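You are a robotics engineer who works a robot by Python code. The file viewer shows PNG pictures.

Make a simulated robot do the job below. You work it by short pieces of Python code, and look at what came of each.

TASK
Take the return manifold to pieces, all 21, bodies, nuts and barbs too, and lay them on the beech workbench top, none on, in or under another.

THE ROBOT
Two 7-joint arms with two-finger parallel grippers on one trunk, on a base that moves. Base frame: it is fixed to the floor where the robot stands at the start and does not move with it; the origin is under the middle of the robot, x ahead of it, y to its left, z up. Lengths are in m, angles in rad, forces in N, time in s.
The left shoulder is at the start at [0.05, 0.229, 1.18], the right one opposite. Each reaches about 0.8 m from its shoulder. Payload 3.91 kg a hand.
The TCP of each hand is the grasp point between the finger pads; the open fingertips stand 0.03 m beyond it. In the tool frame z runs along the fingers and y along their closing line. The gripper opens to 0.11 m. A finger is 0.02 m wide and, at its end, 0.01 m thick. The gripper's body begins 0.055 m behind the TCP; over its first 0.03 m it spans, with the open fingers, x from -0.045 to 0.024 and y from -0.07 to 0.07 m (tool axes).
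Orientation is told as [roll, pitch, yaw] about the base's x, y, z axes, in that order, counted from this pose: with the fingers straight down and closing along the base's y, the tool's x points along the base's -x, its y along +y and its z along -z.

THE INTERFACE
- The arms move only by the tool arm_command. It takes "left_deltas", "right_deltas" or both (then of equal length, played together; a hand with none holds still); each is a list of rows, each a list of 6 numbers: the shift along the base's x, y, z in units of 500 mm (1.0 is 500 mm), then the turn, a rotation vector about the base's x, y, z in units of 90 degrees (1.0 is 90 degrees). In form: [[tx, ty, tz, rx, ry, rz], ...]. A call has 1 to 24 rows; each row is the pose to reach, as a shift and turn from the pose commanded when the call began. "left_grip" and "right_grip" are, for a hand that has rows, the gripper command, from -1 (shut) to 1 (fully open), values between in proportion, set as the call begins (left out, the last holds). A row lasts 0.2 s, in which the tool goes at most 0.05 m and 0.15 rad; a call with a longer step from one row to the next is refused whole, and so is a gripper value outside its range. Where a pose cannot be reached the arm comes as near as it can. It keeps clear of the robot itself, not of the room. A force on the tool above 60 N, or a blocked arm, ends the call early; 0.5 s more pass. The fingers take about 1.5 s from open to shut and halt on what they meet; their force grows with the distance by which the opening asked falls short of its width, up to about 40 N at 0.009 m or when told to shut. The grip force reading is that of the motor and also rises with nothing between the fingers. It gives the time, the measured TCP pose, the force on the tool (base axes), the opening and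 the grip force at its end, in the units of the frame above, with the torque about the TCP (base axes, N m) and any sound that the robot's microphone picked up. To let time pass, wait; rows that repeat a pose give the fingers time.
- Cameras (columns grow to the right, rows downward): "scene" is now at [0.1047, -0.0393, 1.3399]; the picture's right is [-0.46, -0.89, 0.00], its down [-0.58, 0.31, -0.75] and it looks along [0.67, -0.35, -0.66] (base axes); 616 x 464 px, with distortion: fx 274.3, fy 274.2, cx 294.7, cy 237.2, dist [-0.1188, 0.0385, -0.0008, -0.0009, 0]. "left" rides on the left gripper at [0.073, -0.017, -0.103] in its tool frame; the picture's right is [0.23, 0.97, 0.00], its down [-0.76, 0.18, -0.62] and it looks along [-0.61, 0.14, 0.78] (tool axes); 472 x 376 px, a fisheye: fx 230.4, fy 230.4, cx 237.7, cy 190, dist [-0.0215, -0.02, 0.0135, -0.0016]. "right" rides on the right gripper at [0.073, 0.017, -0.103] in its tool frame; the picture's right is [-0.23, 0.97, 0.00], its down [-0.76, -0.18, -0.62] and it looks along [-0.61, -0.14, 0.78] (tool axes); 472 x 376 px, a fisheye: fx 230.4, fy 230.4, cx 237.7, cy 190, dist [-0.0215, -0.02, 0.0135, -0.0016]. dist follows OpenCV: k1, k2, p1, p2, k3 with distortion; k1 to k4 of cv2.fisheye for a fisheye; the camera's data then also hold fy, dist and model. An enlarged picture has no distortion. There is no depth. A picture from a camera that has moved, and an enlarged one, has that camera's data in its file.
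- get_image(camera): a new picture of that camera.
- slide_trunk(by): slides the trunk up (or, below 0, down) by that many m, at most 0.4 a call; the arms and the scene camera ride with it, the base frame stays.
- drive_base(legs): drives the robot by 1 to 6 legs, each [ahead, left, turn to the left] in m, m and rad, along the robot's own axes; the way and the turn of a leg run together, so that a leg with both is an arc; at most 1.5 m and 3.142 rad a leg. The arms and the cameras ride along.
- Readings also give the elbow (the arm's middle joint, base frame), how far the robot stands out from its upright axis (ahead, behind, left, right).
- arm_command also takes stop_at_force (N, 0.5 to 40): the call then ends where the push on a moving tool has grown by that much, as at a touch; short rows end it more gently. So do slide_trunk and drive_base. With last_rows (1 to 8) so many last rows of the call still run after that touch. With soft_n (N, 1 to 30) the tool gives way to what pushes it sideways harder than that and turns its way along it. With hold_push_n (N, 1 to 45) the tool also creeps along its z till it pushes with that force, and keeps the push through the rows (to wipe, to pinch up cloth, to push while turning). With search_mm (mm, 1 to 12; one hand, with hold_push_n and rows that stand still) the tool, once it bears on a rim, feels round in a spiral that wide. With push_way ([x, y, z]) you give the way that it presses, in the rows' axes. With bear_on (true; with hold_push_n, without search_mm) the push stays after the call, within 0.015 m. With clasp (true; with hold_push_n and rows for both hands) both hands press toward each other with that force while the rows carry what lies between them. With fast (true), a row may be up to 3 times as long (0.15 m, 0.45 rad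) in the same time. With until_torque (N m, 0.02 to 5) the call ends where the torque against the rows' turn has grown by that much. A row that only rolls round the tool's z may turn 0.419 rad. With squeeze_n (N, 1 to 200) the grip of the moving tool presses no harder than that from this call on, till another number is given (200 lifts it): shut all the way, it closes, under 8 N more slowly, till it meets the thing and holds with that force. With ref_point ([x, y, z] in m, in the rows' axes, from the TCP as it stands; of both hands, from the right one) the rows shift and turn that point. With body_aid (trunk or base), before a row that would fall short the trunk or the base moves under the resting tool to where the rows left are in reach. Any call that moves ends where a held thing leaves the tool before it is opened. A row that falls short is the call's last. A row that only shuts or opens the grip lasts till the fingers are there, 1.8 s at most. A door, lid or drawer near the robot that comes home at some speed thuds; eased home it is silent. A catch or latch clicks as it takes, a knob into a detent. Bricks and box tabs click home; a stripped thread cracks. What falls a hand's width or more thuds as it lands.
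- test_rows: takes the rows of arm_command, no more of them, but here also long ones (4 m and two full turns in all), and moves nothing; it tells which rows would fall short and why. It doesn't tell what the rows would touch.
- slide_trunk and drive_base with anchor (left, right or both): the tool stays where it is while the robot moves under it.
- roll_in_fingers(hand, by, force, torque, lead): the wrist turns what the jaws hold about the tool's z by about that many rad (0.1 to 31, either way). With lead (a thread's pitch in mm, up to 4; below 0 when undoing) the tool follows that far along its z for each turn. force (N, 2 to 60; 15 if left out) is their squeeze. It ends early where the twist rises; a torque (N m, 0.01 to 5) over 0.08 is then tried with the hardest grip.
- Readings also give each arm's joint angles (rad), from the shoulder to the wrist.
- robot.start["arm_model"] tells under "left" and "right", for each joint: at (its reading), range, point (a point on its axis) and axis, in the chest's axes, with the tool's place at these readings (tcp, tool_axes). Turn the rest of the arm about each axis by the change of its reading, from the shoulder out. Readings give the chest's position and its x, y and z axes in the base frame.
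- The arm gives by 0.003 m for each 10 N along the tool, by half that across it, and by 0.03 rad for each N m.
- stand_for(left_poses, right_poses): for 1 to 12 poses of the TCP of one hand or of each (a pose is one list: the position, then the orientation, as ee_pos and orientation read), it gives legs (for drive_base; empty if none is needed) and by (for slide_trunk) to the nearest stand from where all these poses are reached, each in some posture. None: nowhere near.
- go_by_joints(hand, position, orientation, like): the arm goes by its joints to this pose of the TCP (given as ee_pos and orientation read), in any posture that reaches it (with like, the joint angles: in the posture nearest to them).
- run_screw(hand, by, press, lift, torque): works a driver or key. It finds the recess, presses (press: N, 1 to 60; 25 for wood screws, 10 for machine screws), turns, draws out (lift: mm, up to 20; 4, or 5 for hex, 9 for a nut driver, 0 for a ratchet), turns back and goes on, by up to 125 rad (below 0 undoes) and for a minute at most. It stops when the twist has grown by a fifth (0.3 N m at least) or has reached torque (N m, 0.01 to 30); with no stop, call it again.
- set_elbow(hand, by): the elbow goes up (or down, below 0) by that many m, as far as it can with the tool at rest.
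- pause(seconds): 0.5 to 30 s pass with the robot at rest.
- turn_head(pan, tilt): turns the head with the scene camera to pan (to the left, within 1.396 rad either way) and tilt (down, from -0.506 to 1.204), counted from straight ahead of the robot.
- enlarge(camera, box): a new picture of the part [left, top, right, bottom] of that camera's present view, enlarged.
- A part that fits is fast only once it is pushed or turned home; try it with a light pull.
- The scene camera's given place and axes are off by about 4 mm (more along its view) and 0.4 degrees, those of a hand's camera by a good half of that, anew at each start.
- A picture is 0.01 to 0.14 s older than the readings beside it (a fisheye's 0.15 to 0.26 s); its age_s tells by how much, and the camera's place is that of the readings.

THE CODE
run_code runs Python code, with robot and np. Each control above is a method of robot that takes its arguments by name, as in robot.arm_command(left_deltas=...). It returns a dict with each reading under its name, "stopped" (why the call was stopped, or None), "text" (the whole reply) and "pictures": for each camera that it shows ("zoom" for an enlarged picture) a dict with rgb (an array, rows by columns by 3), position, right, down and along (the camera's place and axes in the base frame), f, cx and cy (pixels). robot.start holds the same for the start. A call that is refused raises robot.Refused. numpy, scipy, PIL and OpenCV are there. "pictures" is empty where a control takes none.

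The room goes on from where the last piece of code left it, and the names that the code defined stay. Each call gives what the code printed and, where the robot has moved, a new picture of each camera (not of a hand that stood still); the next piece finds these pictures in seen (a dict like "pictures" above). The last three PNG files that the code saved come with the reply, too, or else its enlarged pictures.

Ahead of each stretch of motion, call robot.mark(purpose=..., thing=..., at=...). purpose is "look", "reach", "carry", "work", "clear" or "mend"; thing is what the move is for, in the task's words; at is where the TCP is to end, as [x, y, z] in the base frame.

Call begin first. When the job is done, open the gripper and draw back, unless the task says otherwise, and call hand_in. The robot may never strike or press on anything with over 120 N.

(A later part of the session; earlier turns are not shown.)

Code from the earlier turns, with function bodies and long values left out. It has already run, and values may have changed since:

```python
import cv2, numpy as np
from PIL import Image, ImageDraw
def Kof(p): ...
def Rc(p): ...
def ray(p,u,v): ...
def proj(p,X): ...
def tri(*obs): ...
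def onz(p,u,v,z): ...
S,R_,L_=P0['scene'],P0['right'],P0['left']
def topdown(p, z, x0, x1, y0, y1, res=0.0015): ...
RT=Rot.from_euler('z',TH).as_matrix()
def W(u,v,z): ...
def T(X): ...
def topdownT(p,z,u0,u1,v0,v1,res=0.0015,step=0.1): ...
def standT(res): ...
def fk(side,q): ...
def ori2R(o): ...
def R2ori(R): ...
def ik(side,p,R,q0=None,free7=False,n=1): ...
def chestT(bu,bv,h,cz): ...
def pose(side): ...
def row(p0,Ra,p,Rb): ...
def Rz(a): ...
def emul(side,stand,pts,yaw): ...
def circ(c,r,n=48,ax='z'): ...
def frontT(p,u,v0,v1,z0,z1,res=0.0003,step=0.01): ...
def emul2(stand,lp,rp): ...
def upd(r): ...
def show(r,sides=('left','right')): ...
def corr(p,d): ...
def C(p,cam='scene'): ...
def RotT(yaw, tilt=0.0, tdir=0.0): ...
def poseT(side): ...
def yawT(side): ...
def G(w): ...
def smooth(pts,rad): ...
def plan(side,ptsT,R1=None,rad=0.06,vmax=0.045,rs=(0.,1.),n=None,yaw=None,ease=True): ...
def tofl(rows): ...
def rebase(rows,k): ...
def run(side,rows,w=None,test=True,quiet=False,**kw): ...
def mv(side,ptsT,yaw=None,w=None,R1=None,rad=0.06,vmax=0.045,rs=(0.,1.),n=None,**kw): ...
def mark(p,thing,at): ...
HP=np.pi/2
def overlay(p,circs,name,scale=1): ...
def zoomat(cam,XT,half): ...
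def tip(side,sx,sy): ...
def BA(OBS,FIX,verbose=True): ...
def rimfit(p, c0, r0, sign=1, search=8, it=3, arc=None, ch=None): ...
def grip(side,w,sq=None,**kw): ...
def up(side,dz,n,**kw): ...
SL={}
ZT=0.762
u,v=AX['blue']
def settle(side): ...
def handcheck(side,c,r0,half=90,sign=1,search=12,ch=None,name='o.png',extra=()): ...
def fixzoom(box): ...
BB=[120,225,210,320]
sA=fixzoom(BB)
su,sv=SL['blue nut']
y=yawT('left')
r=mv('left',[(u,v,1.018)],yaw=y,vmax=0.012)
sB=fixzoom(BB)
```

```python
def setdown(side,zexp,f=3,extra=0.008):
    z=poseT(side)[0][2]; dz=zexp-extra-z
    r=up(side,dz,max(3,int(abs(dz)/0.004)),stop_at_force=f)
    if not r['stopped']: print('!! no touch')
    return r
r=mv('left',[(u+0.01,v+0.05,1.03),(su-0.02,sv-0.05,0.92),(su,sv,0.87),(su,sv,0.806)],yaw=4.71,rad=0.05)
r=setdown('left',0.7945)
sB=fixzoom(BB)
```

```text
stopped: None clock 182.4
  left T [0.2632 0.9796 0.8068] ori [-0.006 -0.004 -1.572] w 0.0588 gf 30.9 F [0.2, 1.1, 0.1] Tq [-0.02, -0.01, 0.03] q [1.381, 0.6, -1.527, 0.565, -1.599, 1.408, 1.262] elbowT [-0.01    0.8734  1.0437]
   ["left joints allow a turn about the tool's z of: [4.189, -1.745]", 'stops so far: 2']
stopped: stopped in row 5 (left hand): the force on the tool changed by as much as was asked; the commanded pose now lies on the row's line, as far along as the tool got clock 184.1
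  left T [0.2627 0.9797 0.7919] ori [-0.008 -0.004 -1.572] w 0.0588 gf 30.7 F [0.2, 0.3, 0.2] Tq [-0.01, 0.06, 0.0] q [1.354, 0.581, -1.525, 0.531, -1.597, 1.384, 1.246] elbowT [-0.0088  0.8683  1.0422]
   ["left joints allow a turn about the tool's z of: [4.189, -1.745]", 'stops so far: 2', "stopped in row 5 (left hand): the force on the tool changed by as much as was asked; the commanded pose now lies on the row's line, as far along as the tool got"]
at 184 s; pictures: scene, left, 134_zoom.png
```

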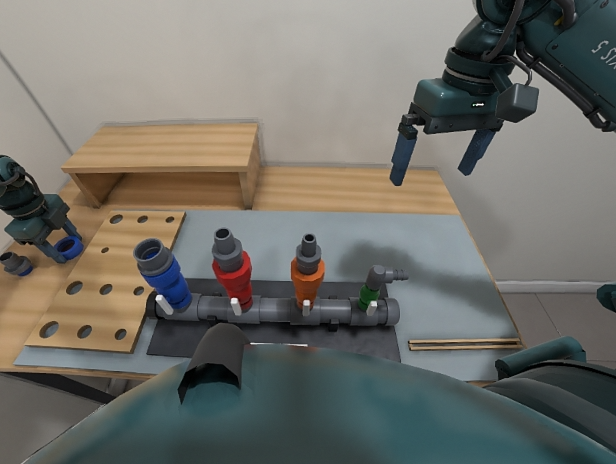

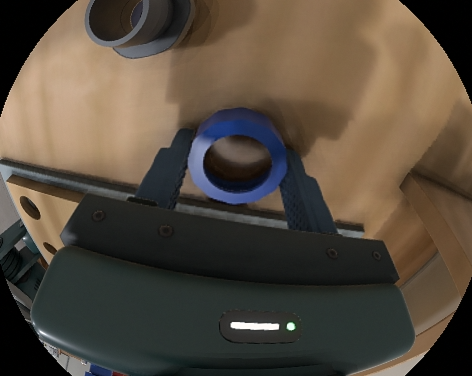

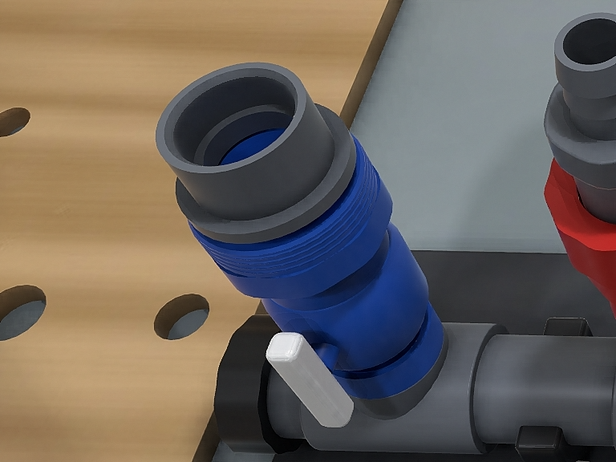

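```python
Sc=C(seen['scene'])
print('riser top FL',tri((C(S),112,181),(Sc,62,171)), 'FR',tri((C(S),244,170),(Sc,248,168)))
print(T(tri((C(S),112,181),(Sc,62,171))[0]),T(tri((C(S),244,170),(Sc,248,168))[0]))
print('foot',T(onz(Sc,93,208,ZT)),T(onz(Sc,250,210,ZT)))
for z in (0.968,0.97,0.972): print(rimfit(C(sB),(0.111,0.628,z),0.0168,search=6,sign=0))
overlay(C(sB),[((0.111,0.628,0.971),0.0203),((0.111,0.628,0.948),0.0245),((0.111,0.628,0.943),0.0245),((0.111,0.628,0.913),0.027)],'o.png',1.5)
```

```text
riser top FL (array([1.107 , 0.1566, 0.8913]), [0.0006, 0.0006]) FR (array([ 0.8861, -0.2572,  0.9257]), [0.0001, 0.0001])
[0.4022 1.001  0.8913] [0.3604 0.5338 0.9257]
foot [0.4117 0.9993 0.762 ] [0.4105 0.5565 0.762 ]
(array([0.1113, 0.6283, 0.968 ]), np.float64(0.016), 0.102)
(array([0.1112, 0.6282, 0.97  ]), np.float64(0.01762), 0.062)
(array([0.1097, 0.6268, 0.972 ]), np.float64(0.0175), 0.062)
at 184 s; pictures: o.png
```

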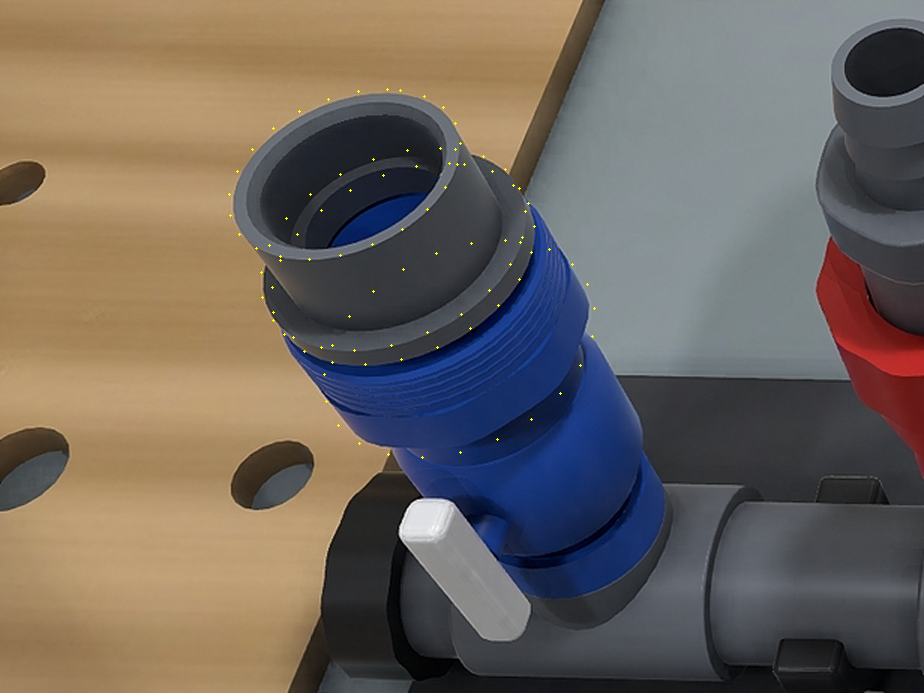

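```python
def Rg(tdir,tilt): return RotT(tdir+np.pi,tilt,tdir)
def tcp_for(Gp,R,d=0.02): return np.array(Gp)-d*(RT.T@R[:,2])
mark('clear','blue union nut',(su,sv,0.87))
r=grip('left',0.074)
TL=np.radians(25); Rt=Rg(-0.1,TL); g=tcp_for((u,v,0.963),Rt)
mark('reach','blue union tail',g)
r=mv('left',[(su,sv,0.91),(g[0]+0.01,0.76,1.06),(g[0],g[1],1.065),g],R1=Rt,rs=(0.15,0.85),rad=0.05)
settle('left')
h,f=handcheck('left',(u,v,0.970),0.0176,search=6)
```

```text
stopped: None clock 184.7
  left T [0.2627 0.9797 0.7918] ori [-0.008 -0.004 -1.572] w 0.0745 gf 0.0 F [0.5, 0.0, 0.5] Tq [0.01, -0.01, -0.02] q [1.354, 0.581, -1.525, 0.531, -1.597, 1.384, 1.246] elbowT [-0.0088  0.8683  1.0422]
   ["left joints allow a turn about the tool's z of: [4.189, -1.745]", 'stops so far: 2']
stopped: None clock 188.8
  left T [0.1023 0.6285 0.9804] ori [0.01  0.439 3.046] w 0.0745 gf 0.0 F [0.6, 0.2, -0.2] Tq [-0.01, 0.0, 0.0] q [1.669, 0.86, -1.431, 2.424, -1.773, 1.496, 1.203] elbowT [-0.0776  0.9213  1.121 ]
   ["left joints allow a turn about the tool's z of: [4.189, -1.745]", 'stops so far: 2']
rim (array([0.1128, 0.6277, 0.97  ]), np.float64(0.01748), 0.01) tcp [0.1024 0.6284 0.9808]
at 189 s; pictures: scene, left, o.png
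```

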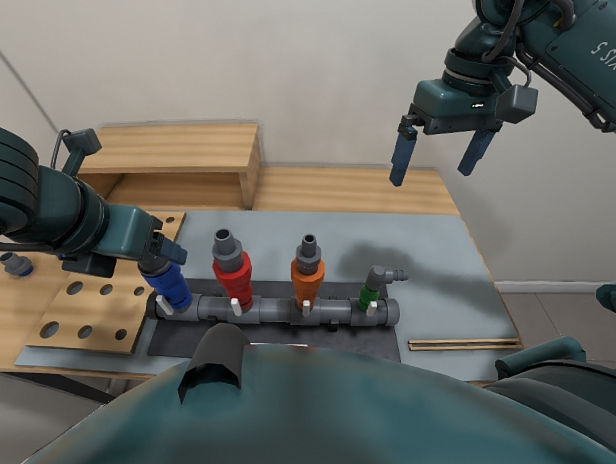

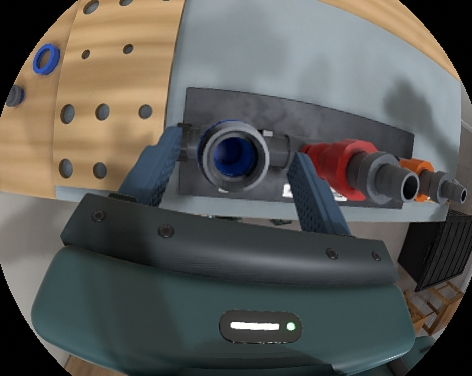

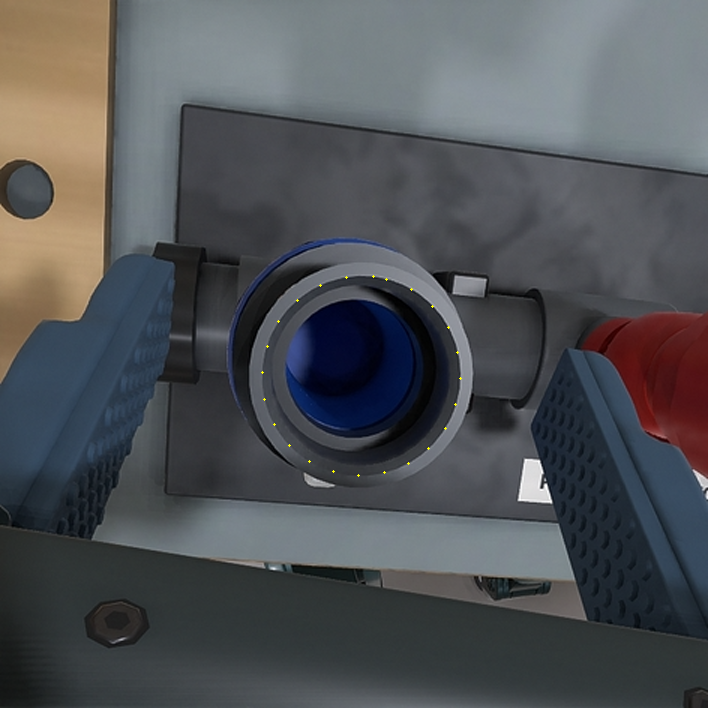

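```python
r=grip('left',0,sq=20)
SL['blue tail']=(0.337,1.0); su,sv=SL['blue tail']
mark('carry','blue union tail',(su,sv,0.80))
r=up('left',0.03,4,stop_at_force=20)
sB=fixzoom(BB)
```

```text
stopped: None clock 191.6
  left T [0.1032 0.6294 0.9822] ori [0.003 0.441 3.036] w 0.0394 gf 19.8 F [2.3, 1.2, 0.2] Tq [0.07, -0.08, 0.07] q [1.67, 0.859, -1.431, 2.426, -1.775, 1.499, 1.201] elbowT [-0.0757  0.9209  1.1204]
   ["left joints allow a turn about the tool's z of: [4.189, -1.745]", 'stops so far: 2']
stopped: None clock 193.2
  left T [0.1031 0.6292 1.011 ] ori [0.004 0.441 3.036] w 0.0394 gf 19.6 F [0.3, 0.1, 0.5] Tq [0.01, 0.03, 0.01] q [1.749, 0.857, -1.389, 2.395, -1.663, 1.524, 1.178] elbowT [-0.0775  0.9175  1.1392]
   ["left joints allow a turn about the tool's z of: [4.189, -1.745]", 'stops so far: 2']
at 193 s; pictures: scene, left, 145_zoom.png
```

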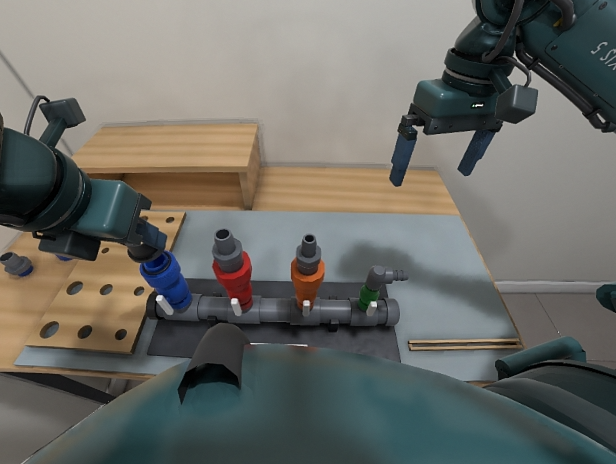

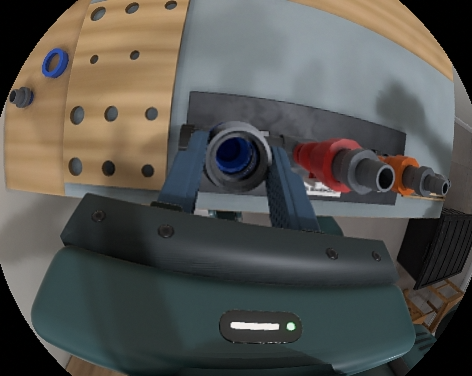

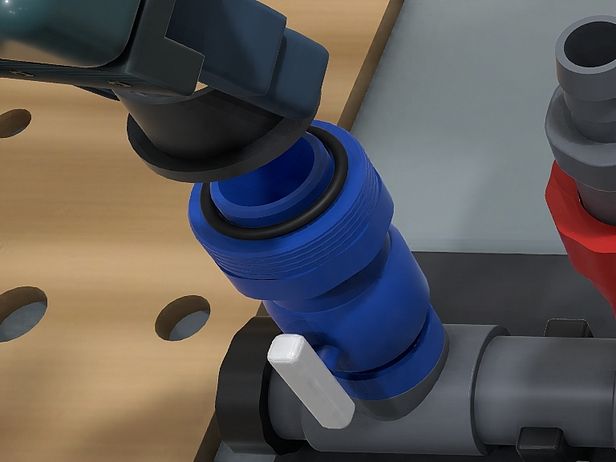

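```python
Rp=Rg(0.5,TL); g=tcp_for((su,sv,ZT+0.021),Rp); print(g)
r=mv('left',[(0.115,0.68,1.025),(g[0]-0.04,g[1]-0.06,0.92),(g[0],g[1],0.87),(g[0],g[1],g[2]+0.010)],R1=Rp,rs=(0.0,0.8),rad=0.05)
r=setdown('left',g[2])
sB=fixzoom([125,235,190,300])
overlay(C(sB),[((0.111,0.628,0.942),0.0215),((0.111,0.628,0.940),0.0255)],'o.png',1.5)
```

```text
[0.3296 0.9959 0.8011]
stopped: None clock 196.2
  left T [0.3313 0.9963 0.812 ] ori [ 0.     0.435 -2.644] w 0.0394 gf 19.7 F [1.1, 0.6, 0.2] Tq [0.01, 0.0, 0.02] q [1.332, 0.642, -1.473, 0.719, -1.813, 0.984, 0.36] elbowT [-0.0239  0.8812  1.035 ]
   ["left joints allow a turn about the tool's z of: [3.316, -2.618]", 'stops so far: 2']
stopped: stopped in row 4 (left hand): the force on the tool changed by as much as was asked; the commanded pose now lies on the row's line, as far along as the tool got clock 197.7
  left T [0.33   0.995  0.7997] ori [ 0.     0.435 -2.642] w 0.0394 gf 20.2 F [-0.5, -0.5, 0.4] Tq [0.02, -0.04, 0.02] q [1.309, 0.632, -1.471, 0.696, -1.812, 0.96, 0.353] elbowT [-0.0232  0.8783  1.0318]
   ["left joints allow a turn about the tool's z of: [3.316, -2.618]", 'stops so far: 2', "stopped in row 4 (left hand): the force on the tool changed by as much as was asked; the commanded pose now lies on the row's line, as far along as the tool got"]
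at 198 s; pictures: scene, left, o.png
```

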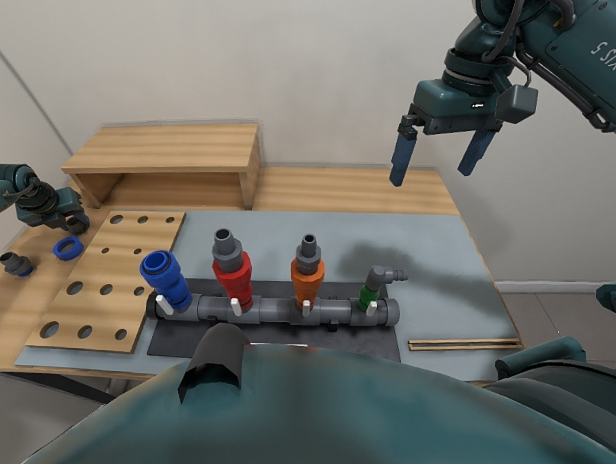

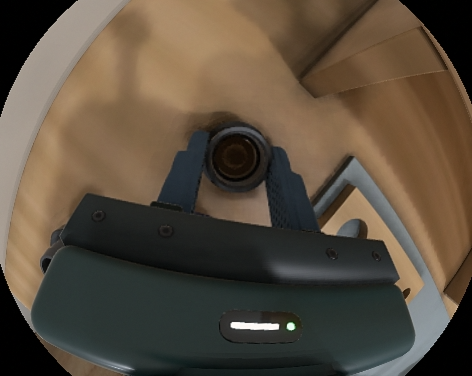

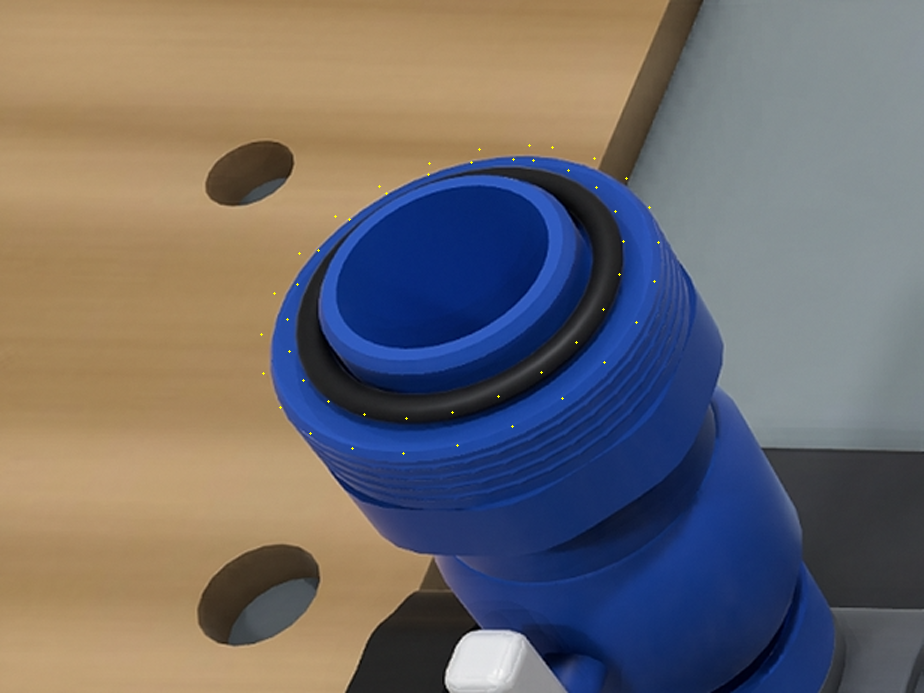

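```python
pc=C(sB)
overlay(pc,[((0.111,0.628,0.9402),0.0207),((0.111,0.628,0.9385),0.0252),((0.111,0.628,0.9465),0.0135)],'o.png',2)
for z in (0.944,0.946,0.948): print(rimfit(pc,(0.111,0.628,z),0.0135,search=8,sign=1))
for z in (0.939,0.940,0.941): print(rimfit(pc,(0.111,0.628,z),0.0205,search=8,sign=1,ch=[0,0,1]))
```

```text
(array([0.1126, 0.6297, 0.944 ]), np.float64(0.01359), 0.028)
(array([0.1112, 0.6284, 0.946 ]), np.float64(0.0135), 0.025)
(array([0.1098, 0.627 , 0.948 ]), np.float64(0.01341), 0.024)
(array([0.1108, 0.6281, 0.939 ]), np.float64(0.02112), 0.192)
(array([0.1113, 0.6282, 0.94  ]), np.float64(0.02121), 0.285)
(array([0.1093, 0.6268, 0.941 ]), np.float64(0.02095), 0.22)
at 198 s; pictures: o.png
```

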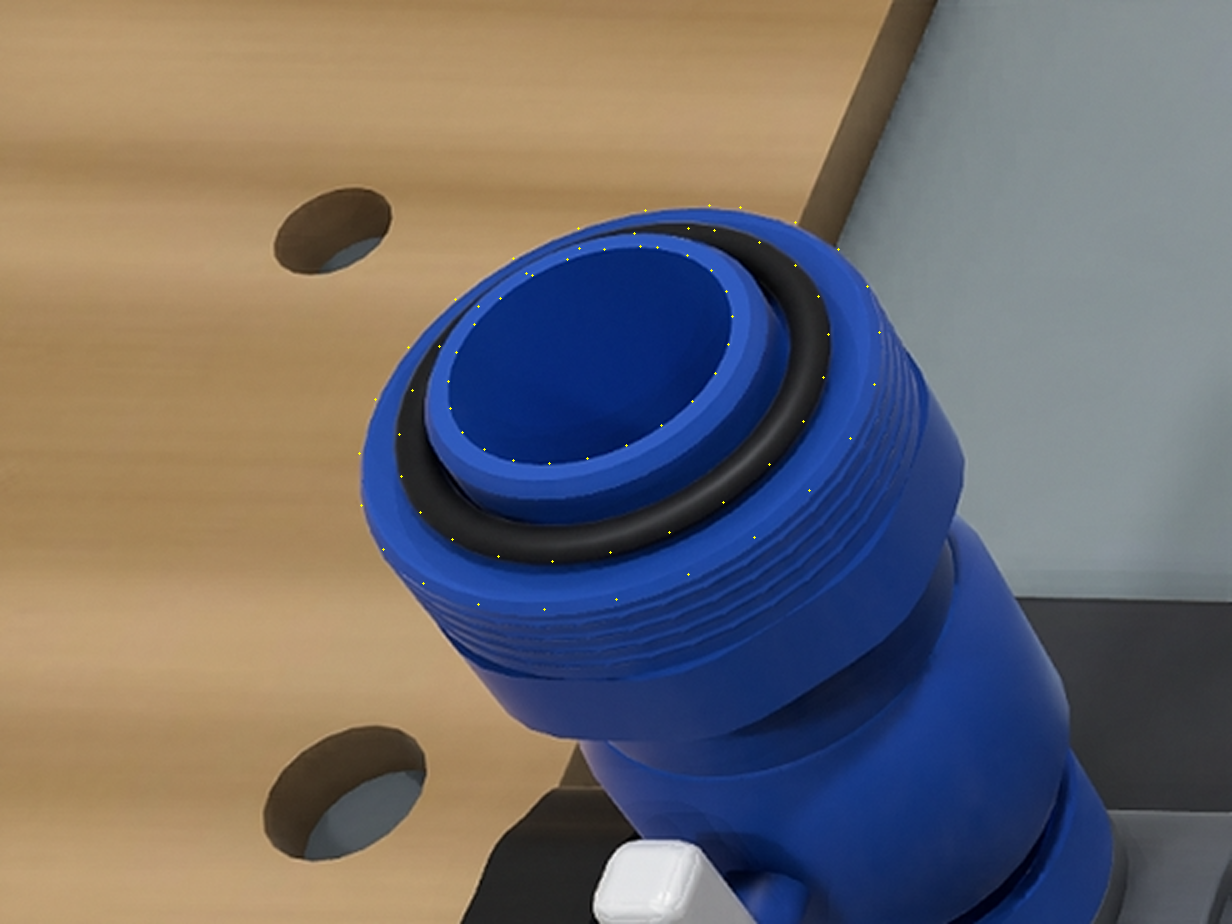

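```python
mark('clear','blue union tail',(su,sv,0.88))
r=grip('left',0.055)
mark('reach','blue union O-ring',(u,v,0.969))
p,_=poseT('left')
r=mv('left',[(p[0]-0.01,p[1]-0.005,0.91),(u+0.01,0.76,1.03),(u,v,1.03),(u,v,0.982)],yaw=1.9,w=0.046,rs=(0.15,0.85),rad=0.05)
settle('left')
h,f=handcheck('left',(u,v,0.946),0.0135,search=8,half=70,extra=[((u,v,0.940),0.0208)])
```

```text
stopped: None clock 198.5
  left T [0.3311 0.9951 0.8   ] ori [ 0.     0.435 -2.644] w 0.0552 gf 0.1 F [0.2, 0.4, -0.3] Tq [0.03, -0.01, -0.05] q [1.309, 0.634, -1.473, 0.705, -1.815, 0.96, 0.36] elbowT [-0.0233  0.8806  1.032 ]
   ["left joints allow a turn about the tool's z of: [3.316, -2.618]", 'stops so far: 2']
stopped: None clock 202.7
  left T [0.111  0.6282 0.979 ] ori [ 0.    -0.001  1.904] w 0.0464 gf 0.1 F [0.3, -0.2, -0.3] Tq [-0.01, 0.0, -0.01] q [1.667, 0.684, -1.433, 2.089, -1.408, 1.707, -0.089] elbowT [-0.0315  0.8897  1.1244]
   ["left joints allow a turn about the tool's z of: [2.793, -3.142]", 'stops so far: 2']
rim (array([0.112 , 0.6288, 0.946 ]), np.float64(0.01345), 0.01) tcp [0.111  0.6283 0.9793]
at 203 s; pictures: scene, left, o.png
```

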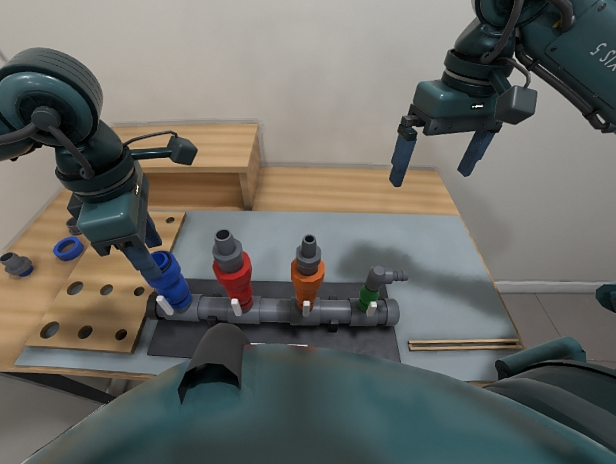

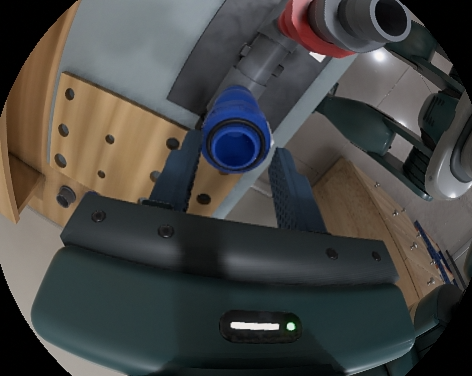

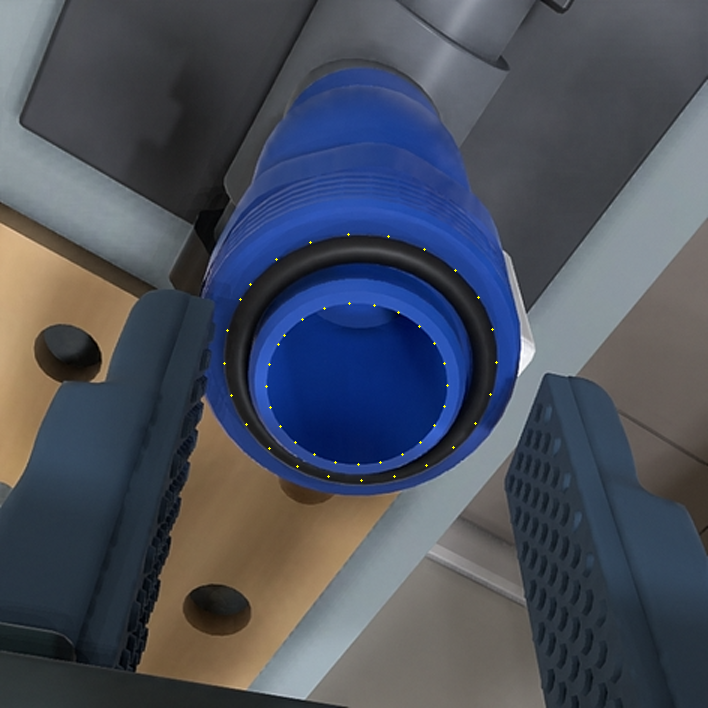

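```python
def touchto(side,XT,f=2.5,step=0.002,**kw):
    p,_=pose(side); d=W(*XT)-p; n=max(3,int(np.ceil(abs(d[2])/step)))
    rows=[[d[0]*min(1,(i+1)/2)/0.5,d[1]*min(1,(i+1)/2)/0.5,d[2]*(i+1)/n/0.5,0,0,0] for i in range(n)]
    r=upd(robot.arm_command(**{side+'_deltas':tofl(rows)},stop_at_force=f,**kw)); show(r,(side,)); return r
r=touchto('left',(0.112,0.6288,0.9655))
sB=fixzoom([125,225,195,300])
```

```text
stopped: stopped in row 7 (left hand): the force on the tool changed by as much as was asked; the commanded pose now lies on the row's line, as far along as the tool got clock 205.5
  left T [0.1119 0.6295 0.9677] ori [0.    0.001 1.904] w 0.0464 gf 0.0 F [0.2, 0.3, -0.3] Tq [0.01, -0.02, 0.03] q [1.644, 0.693, -1.445, 2.094, -1.436, 1.691, -0.098] elbowT [-0.0291  0.8919  1.1195]
   ["left joints allow a turn about the tool's z of: [2.793, -3.142]", 'stops so far: 2', "stopped in row 7 (left hand): the force on the tool changed by as much as was asked; the commanded pose now lies on the row's line, as far along as the tool got"]
at 205 s; pictures: scene, left, 160_zoom.png
```

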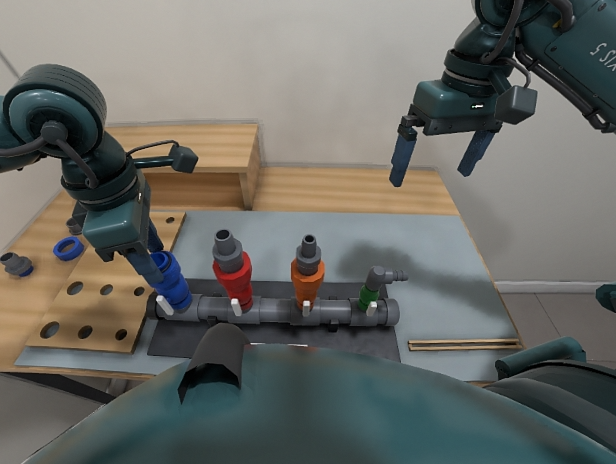

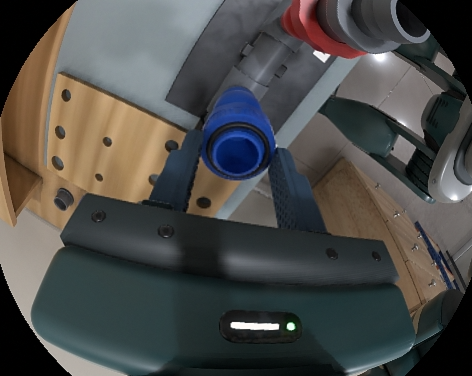

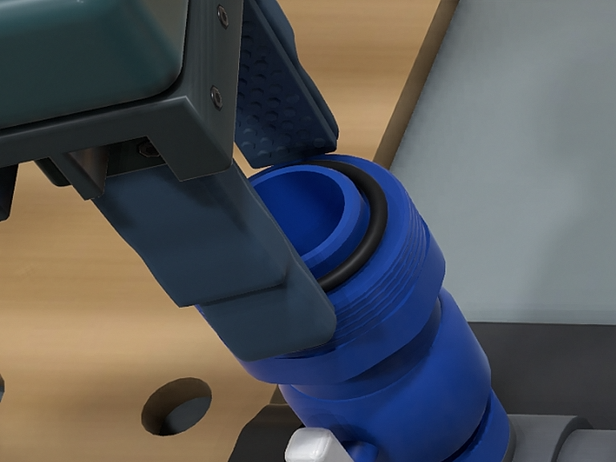

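```python
r=grip('left',0.0,sq=10)
SL['blue ring']=(0.188,0.972); su,sv=SL['blue ring']
if 0.036<r['left_gripper_width']<0.043:
    mark('carry','blue union O-ring',(su,sv,0.792))
    r=up('left',0.02,5,stop_at_force=8)
sB=fixzoom([115,215,195,300])
```

```text
stopped: None clock 206.2
  left T [0.1119 0.6295 0.9677] ori [0.    0.001 1.904] w 0.0415 gf 11.0 F [0.2, -0.1, 0.0] Tq [-0.01, 0.0, -0.02] q [1.644, 0.693, -1.445, 2.096, -1.436, 1.691, -0.098] elbowT [-0.0291  0.8919  1.1195]
   ["left joints allow a turn about the tool's z of: [2.793, -3.142]", 'stops so far: 2']
stopped: None clock 207.7
  left T [0.1108 0.6291 0.9872] ori [0.    0.001 1.904] w 0.041 gf 11.1 F [0.1, -0.2, 0.4] Tq [-0.03, -0.01, 0.03] q [1.677, 0.688, -1.415, 2.082, -1.389, 1.723, -0.096] elbowT [-0.0312  0.8893  1.1308]
   ["left joints allow a turn about the tool's z of: [2.793, -3.142]", 'stops so far: 2']
at 208 s; pictures: scene, left, 164_zoom.png
```

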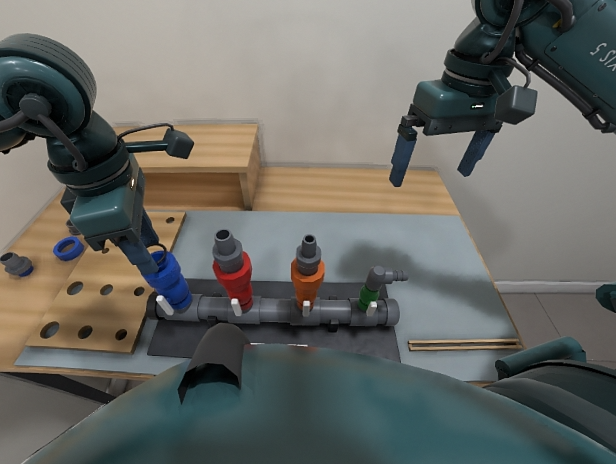

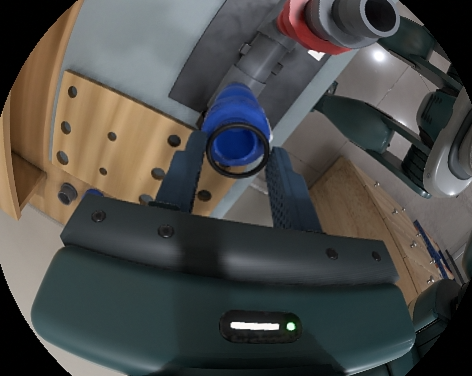

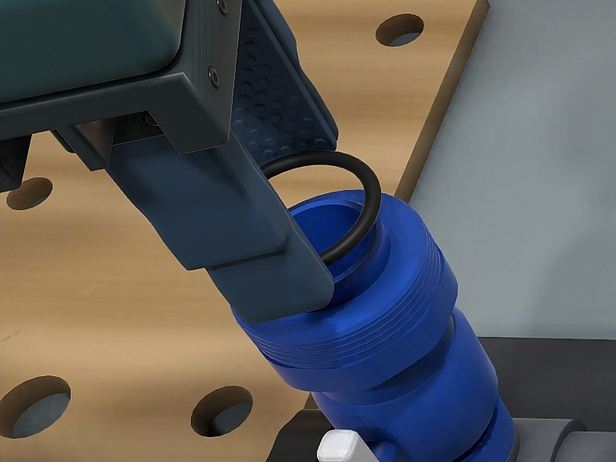

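```python
r=mv('left',[(u+0.005,v+0.05,1.0),(su-0.01,sv-0.05,0.91),(su,sv,0.865),(su,sv,0.801)],yaw=1.75,rad=0.05,vmax=0.04)
r=setdown('left',0.791,f=2.5,extra=0.005)
hz=zoomat('left',(su,sv,0.765),70)
```

```text
stopped: None clock 210.8
  left T [0.188  0.97   0.8035] ori [-0.001 -0.008  1.754] w 0.041 gf 11.1 F [-0.9, -0.9, -0.2] Tq [0.03, 0.01, 0.01] q [1.306, 0.951, -1.492, 1.161, -1.663, 1.382, -1.449] elbowT [-0.1044  0.9347  1.0518]
   ["left joints allow a turn about the tool's z of: [1.396, -4.363]", 'stops so far: 2']
stopped: stopped in row 4 (left hand): the force on the tool changed by as much as was asked; the commanded pose now lies on the row's line, as far along as the tool got clock 212.3
  left T [0.1875 0.9705 0.7901] ori [-0.003 -0.005  1.752] w 0.041 gf 11.4 F [0.1, 0.1, 0.8] Tq [-0.02, 0.03, -0.02] q [1.281, 0.941, -1.494, 1.14, -1.667, 1.354, -1.457] elbowT [-0.1019  0.929   1.046 ]
   ["left joints allow a turn about the tool's z of: [1.396, -4.363]", 'stops so far: 2', "stopped in row 4 (left hand): the force on the tool changed by as much as was asked; the commanded pose now lies on the row's line, as far along as the tool got"]
at 212 s; pictures: scene, left, 170_zoom.png
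```

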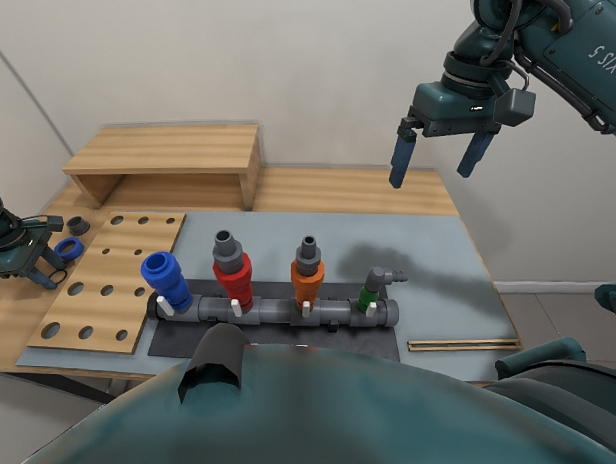

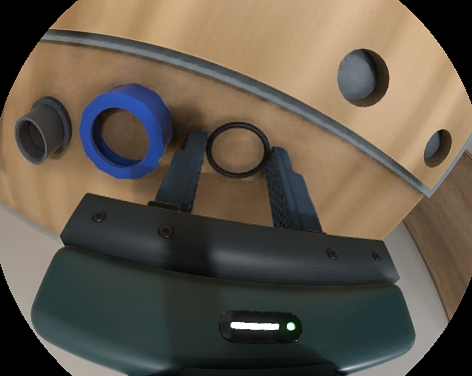

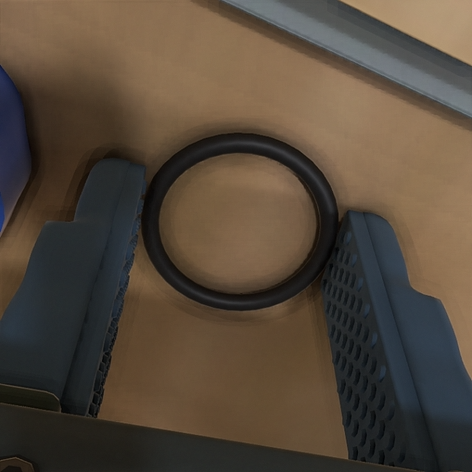

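```python
ZT=0.760
def relgo(side,wrel,pts,wnext,R1=None,yaw=None,zs=0.05,rs=(0.15,0.85),rad=0.05,thing=None,nextthing=None):
    p,_=poseT(side); rows=plan(side,pts,R1=R1,yaw=yaw,rs=rs,rad=rad)
    sub=rows if len(rows)<=24 else [rows[i] for i in np.linspace(0,len(rows)-1,24).round().astype(int)]
    t=robot.test_rows(**{side+'_deltas':tofl(sub)})['text']
    if 'every row' not in t: raise RuntimeError(t)
    k=next(i for i,x in enumerate(rows) if x[2]*0.5>zs)+1
    mark('clear',thing,(p[0],p[1],p[2]+rows[k-1][2]*0.5))
    r=upd(robot.arm_command(**{side+'_deltas':[[0.]*6],side+'_grip':G(wrel)}))
    r=run(side,rows[:k],test=False,quiet=True)
    if r['stopped']: return r
    if nextthing: mark('reach',nextthing,pts[-1])
    return run(side,rebase(rows,k),w=wnext,test=False)
sB=fixzoom([125,235,190,305])
Image.fromarray(topdownT(C(sB),0.913,0.06,0.17,0.575,0.685,res=0.00016,step=0.01)).save('o.png')
Image.fromarray(topdownT(C(h,'left'),0.926,0.06,0.17,0.575,0.685,res=0.00016,step=0.01)).save('o2.png')
```

```text
at 212 s; pictures: o.png, o2.png
```

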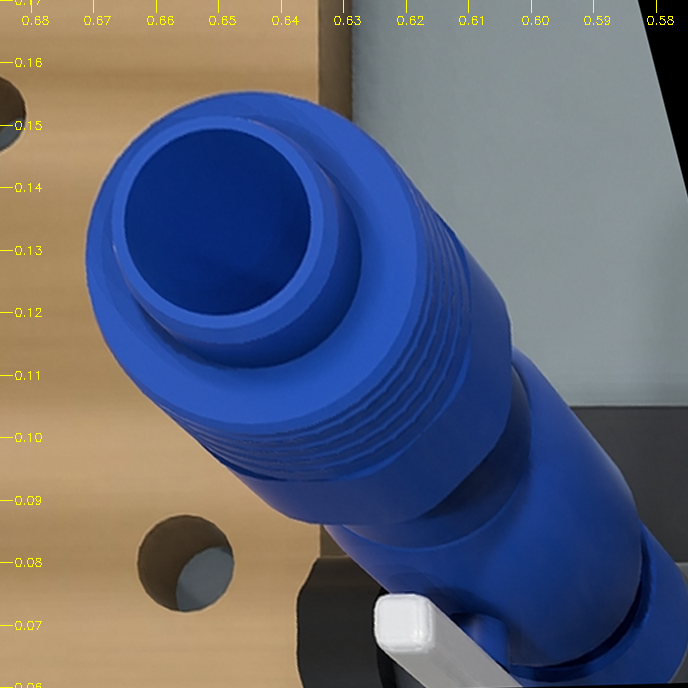

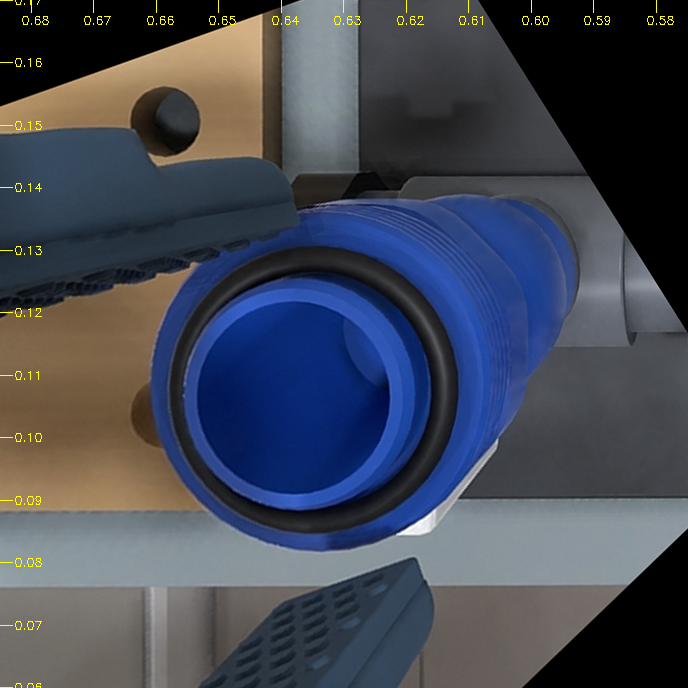

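```python
r=relgo('left',0.05,[(su,sv,0.90),(u+0.01,0.75,1.02),(u,v,1.02),(u,v,0.948)],0.068,yaw=HP,thing='blue union O-ring',nextthing='blue union body')
r=grip('left',0,sq=35)
mark('work','blue union body',(u,v,0.985))
r=up('left',0.034,8,stop_at_force=25)
sB=fixzoom([115,215,205,320])
```

```text
stopped: None clock 216.5
  left T [0.1115 0.631  0.9469] ori [0.003 0.    1.57 ] w 0.0686 gf 0.0 F [0.0, -0.1, 0.0] Tq [0.0, 0.01, 0.01] q [1.599, 0.7, -1.48, 2.107, -1.496, 1.653, -0.431] elbowT [-0.0277  0.8944  1.1101]
   ["left joints allow a turn about the tool's z of: [2.443, -3.491]", 'stops so far: 2']
stopped: None clock 217.5
  left T [0.1117 0.6311 0.947 ] ori [0.001 0.001 1.57 ] w 0.052 gf 30.8 F [-0.3, -0.1, -0.2] Tq [0.01, 0.01, 0.0] q [1.599, 0.7, -1.48, 2.107, -1.496, 1.653, -0.433] elbowT [-0.0277  0.8944  1.1101]
   ["left joints allow a turn about the tool's z of: [2.443, -3.491]", 'stops so far: 2']
stopped: None clock 219.5
  left T [0.1134 0.631  0.9819] ori [0.001 0.001 1.57 ] w 0.052 gf 30.1 F [0.2, 0.3, -0.6] Tq [-0.01, 0.01, -0.01] q [1.693, 0.693, -1.452, 2.079, -1.391, 1.693, -0.44] elbowT [-0.034   0.8905  1.131 ]
   ["left joints allow a turn about the tool's z of: [2.443, -3.491]", 'heard: pop', 'stops so far: 2']
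at 220 s; pictures: scene, left, 179_zoom.png
```

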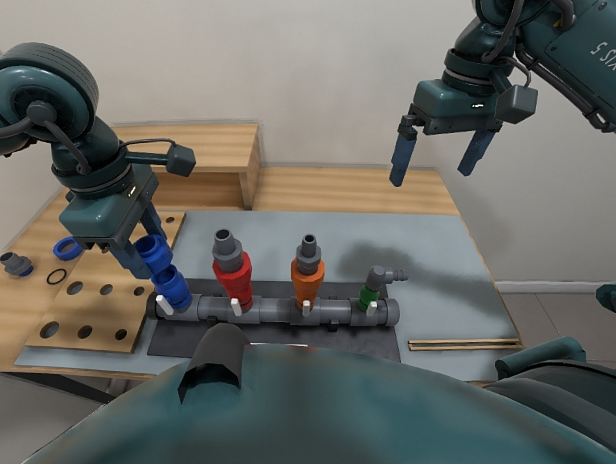

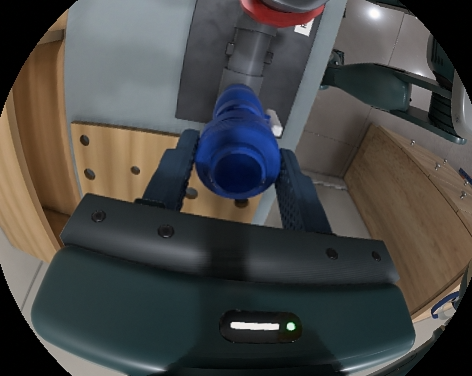

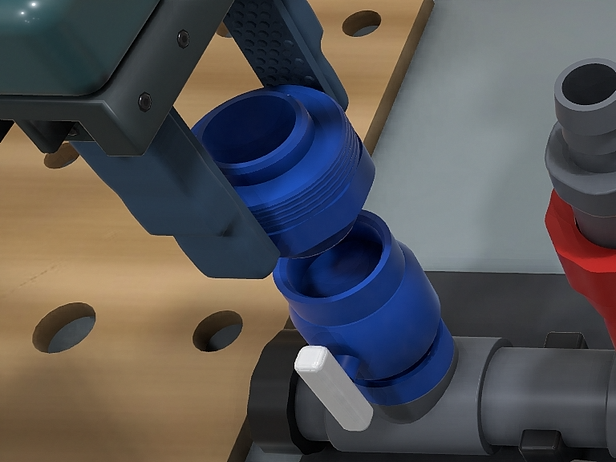

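```python
SL['blue body']=(0.056,1.06); su,sv=SL['blue body']
mark('carry','blue union body',(su,sv,0.81))
r=mv('left',[(u,v+0.05,0.995),(su+0.005,sv-0.06,0.92),(su,sv,0.88),(su,sv,0.822)],yaw=1.75,rad=0.05)
r=setdown('left',0.810)
hz=zoomat('left',(su,sv,0.78),90)
```

```text
stopped: None clock 222.6
  left T [0.0568 1.0596 0.8197] ori [0.003 0.002 1.752] w 0.052 gf 31.5 F [0.2, 0.8, -0.5] Tq [-0.01, -0.02, 0.01] q [1.304, 1.339, -1.536, 1.325, -1.573, 1.34, -1.677] elbowT [-0.2158  0.9582  1.0799]
   ["left joints allow a turn about the tool's z of: [1.222, -4.538]", 'stops so far: 2']
stopped: stopped in row 4 (left hand): the force on the tool changed by as much as was asked; the commanded pose now lies on the row's line, as far along as the tool got clock 223.9
  left T [0.0554 1.0596 0.8114] ori [0.001 0.002 1.752] w 0.052 gf 30.6 F [0.5, 0.3, 0.9] Tq [0.0, 0.0, 0.01] q [1.283, 1.333, -1.539, 1.318, -1.573, 1.316, -1.677] elbowT [-0.2182  0.961   1.0763]
   ["left joints allow a turn about the tool's z of: [1.222, -4.538]", 'stops so far: 2', "stopped in row 4 (left hand): the force on the tool changed by as much as was asked; the commanded pose now lies on the row's line, as far along as the tool got"]
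at 224 s; pictures: scene, left, 185_zoom.png
```

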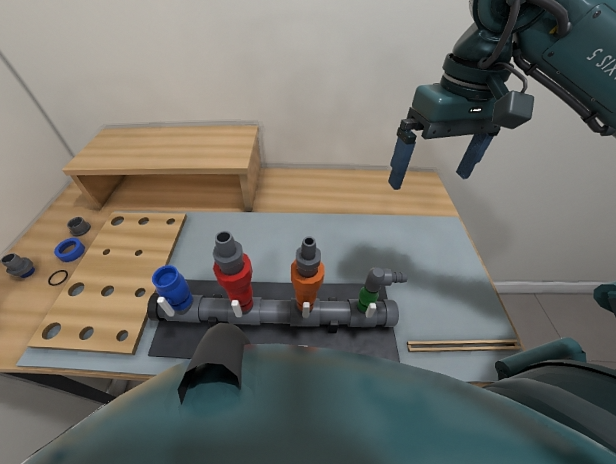

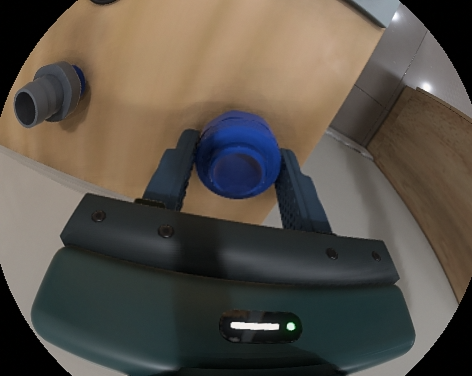

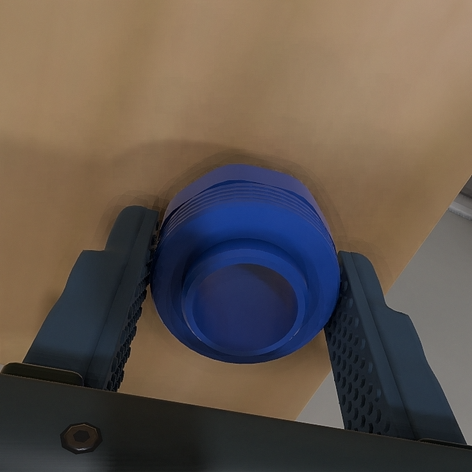

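```python
r=relgo('left',0.064,[(su,sv,0.93),(u-0.005,0.78,1.0),(u,v+0.003,1.0),(u,v,0.905)],0.064,yaw=0.0,thing='blue union body',nextthing='blue valve',zs=0.07,rs=(0.2,0.8))
settle('left')
h,f=handcheck('left',(u,v,0.912),0.0176,search=8,sign=0)
sB=fixzoom([110,215,260,330])
```

```text
stopped: None clock 229.8
  left T [0.1132 0.6288 0.9036] ori [0.001 0.002 0.002] w 0.0641 gf 0.1 F [0.1, 0.9, -0.1] Tq [0.01, 0.0, 0.01] q [1.459, 0.691, -1.477, 2.11, -1.634, 1.637, -2.0] elbowT [-0.0287  0.8924  1.0763]
   ["left joints allow a turn about the tool's z of: [0.873, -5.061]", 'stops so far: 2']
rim (array([0.1106, 0.6278, 0.912 ]), np.float64(0.01808), 0.245) tcp [0.1129 0.6288 0.9038]
at 230 s; pictures: scene, left, o.png
```

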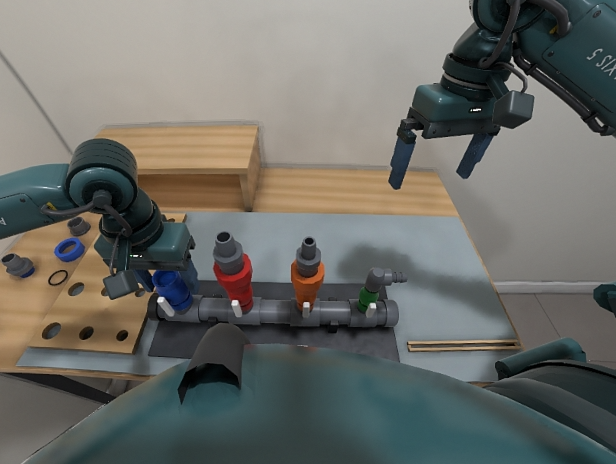

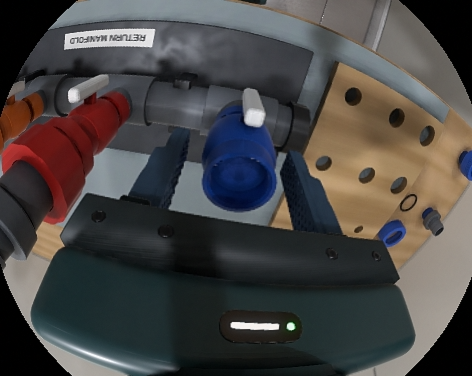

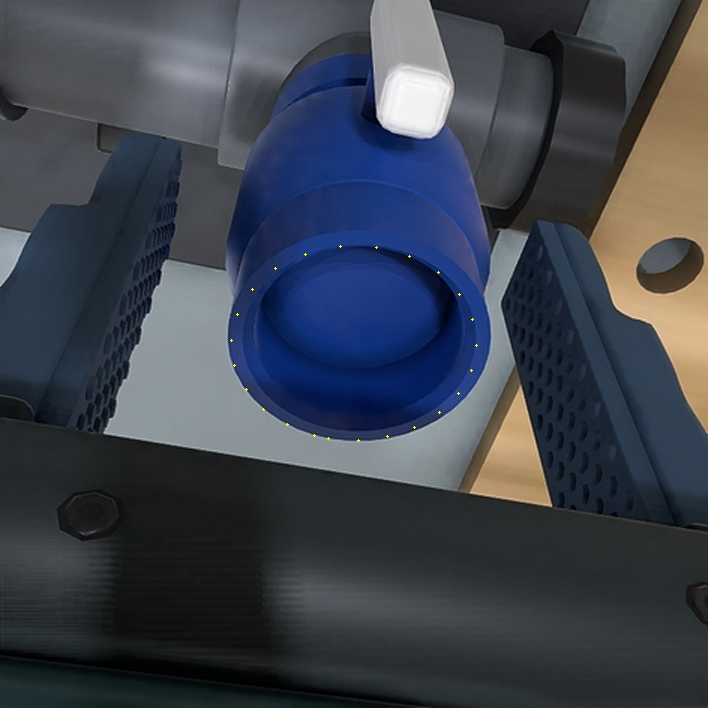

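```python
r=mv('left',[(u,v,0.896)],yaw=0.0,n=2)
r=grip('left',0,sq=35)
mark('work','blue valve',(u,v,0.93))
r=up('left',0.034,8,stop_at_force=25)
sB=fixzoom([115,225,215,330])
```

```text
stopped: None clock 230.9
  left T [0.1107 0.6277 0.8971] ori [0.001 0.002 0.002] w 0.0641 gf 0.0 F [0.0, -0.3, -0.4] Tq [0.01, -0.01, 0.02] q [1.445, 0.691, -1.487, 2.115, -1.651, 1.627, -1.995] elbowT [-0.0308  0.8889  1.0733]
   ["left joints allow a turn about the tool's z of: [0.873, -5.061]", 'stops so far: 2']
stopped: None clock 232.1
  left T [0.1096 0.6305 0.8962] ori [ 0.     0.002 -0.006] w 0.0448 gf 31.9 F [1.0, 5.9, 0.2] Tq [-0.08, -0.01, -0.03] q [1.443, 0.698, -1.485, 2.117, -1.651, 1.627, -2.007] elbowT [-0.0338  0.8931  1.0735]
   ["left joints allow a turn about the tool's z of: [0.873, -5.061]", 'stops so far: 2']
stopped: None clock 234.1
  left T [0.1113 0.6269 0.9301] ori [ 0.    -0.004 -0.003] w 0.0448 gf 31.5 F [-0.2, -0.5, -1.5] Tq [-0.01, 0.01, 0.02] q [1.501, 0.689, -1.433, 2.117, -1.571, 1.677, -1.993] elbowT [-0.0304  0.8923  1.0884]
   ["left joints allow a turn about the tool's z of: [0.873, -4.887]", 'heard: pop', 'stops so far: 2']
at 234 s; pictures: scene, left, 200_zoom.png
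```

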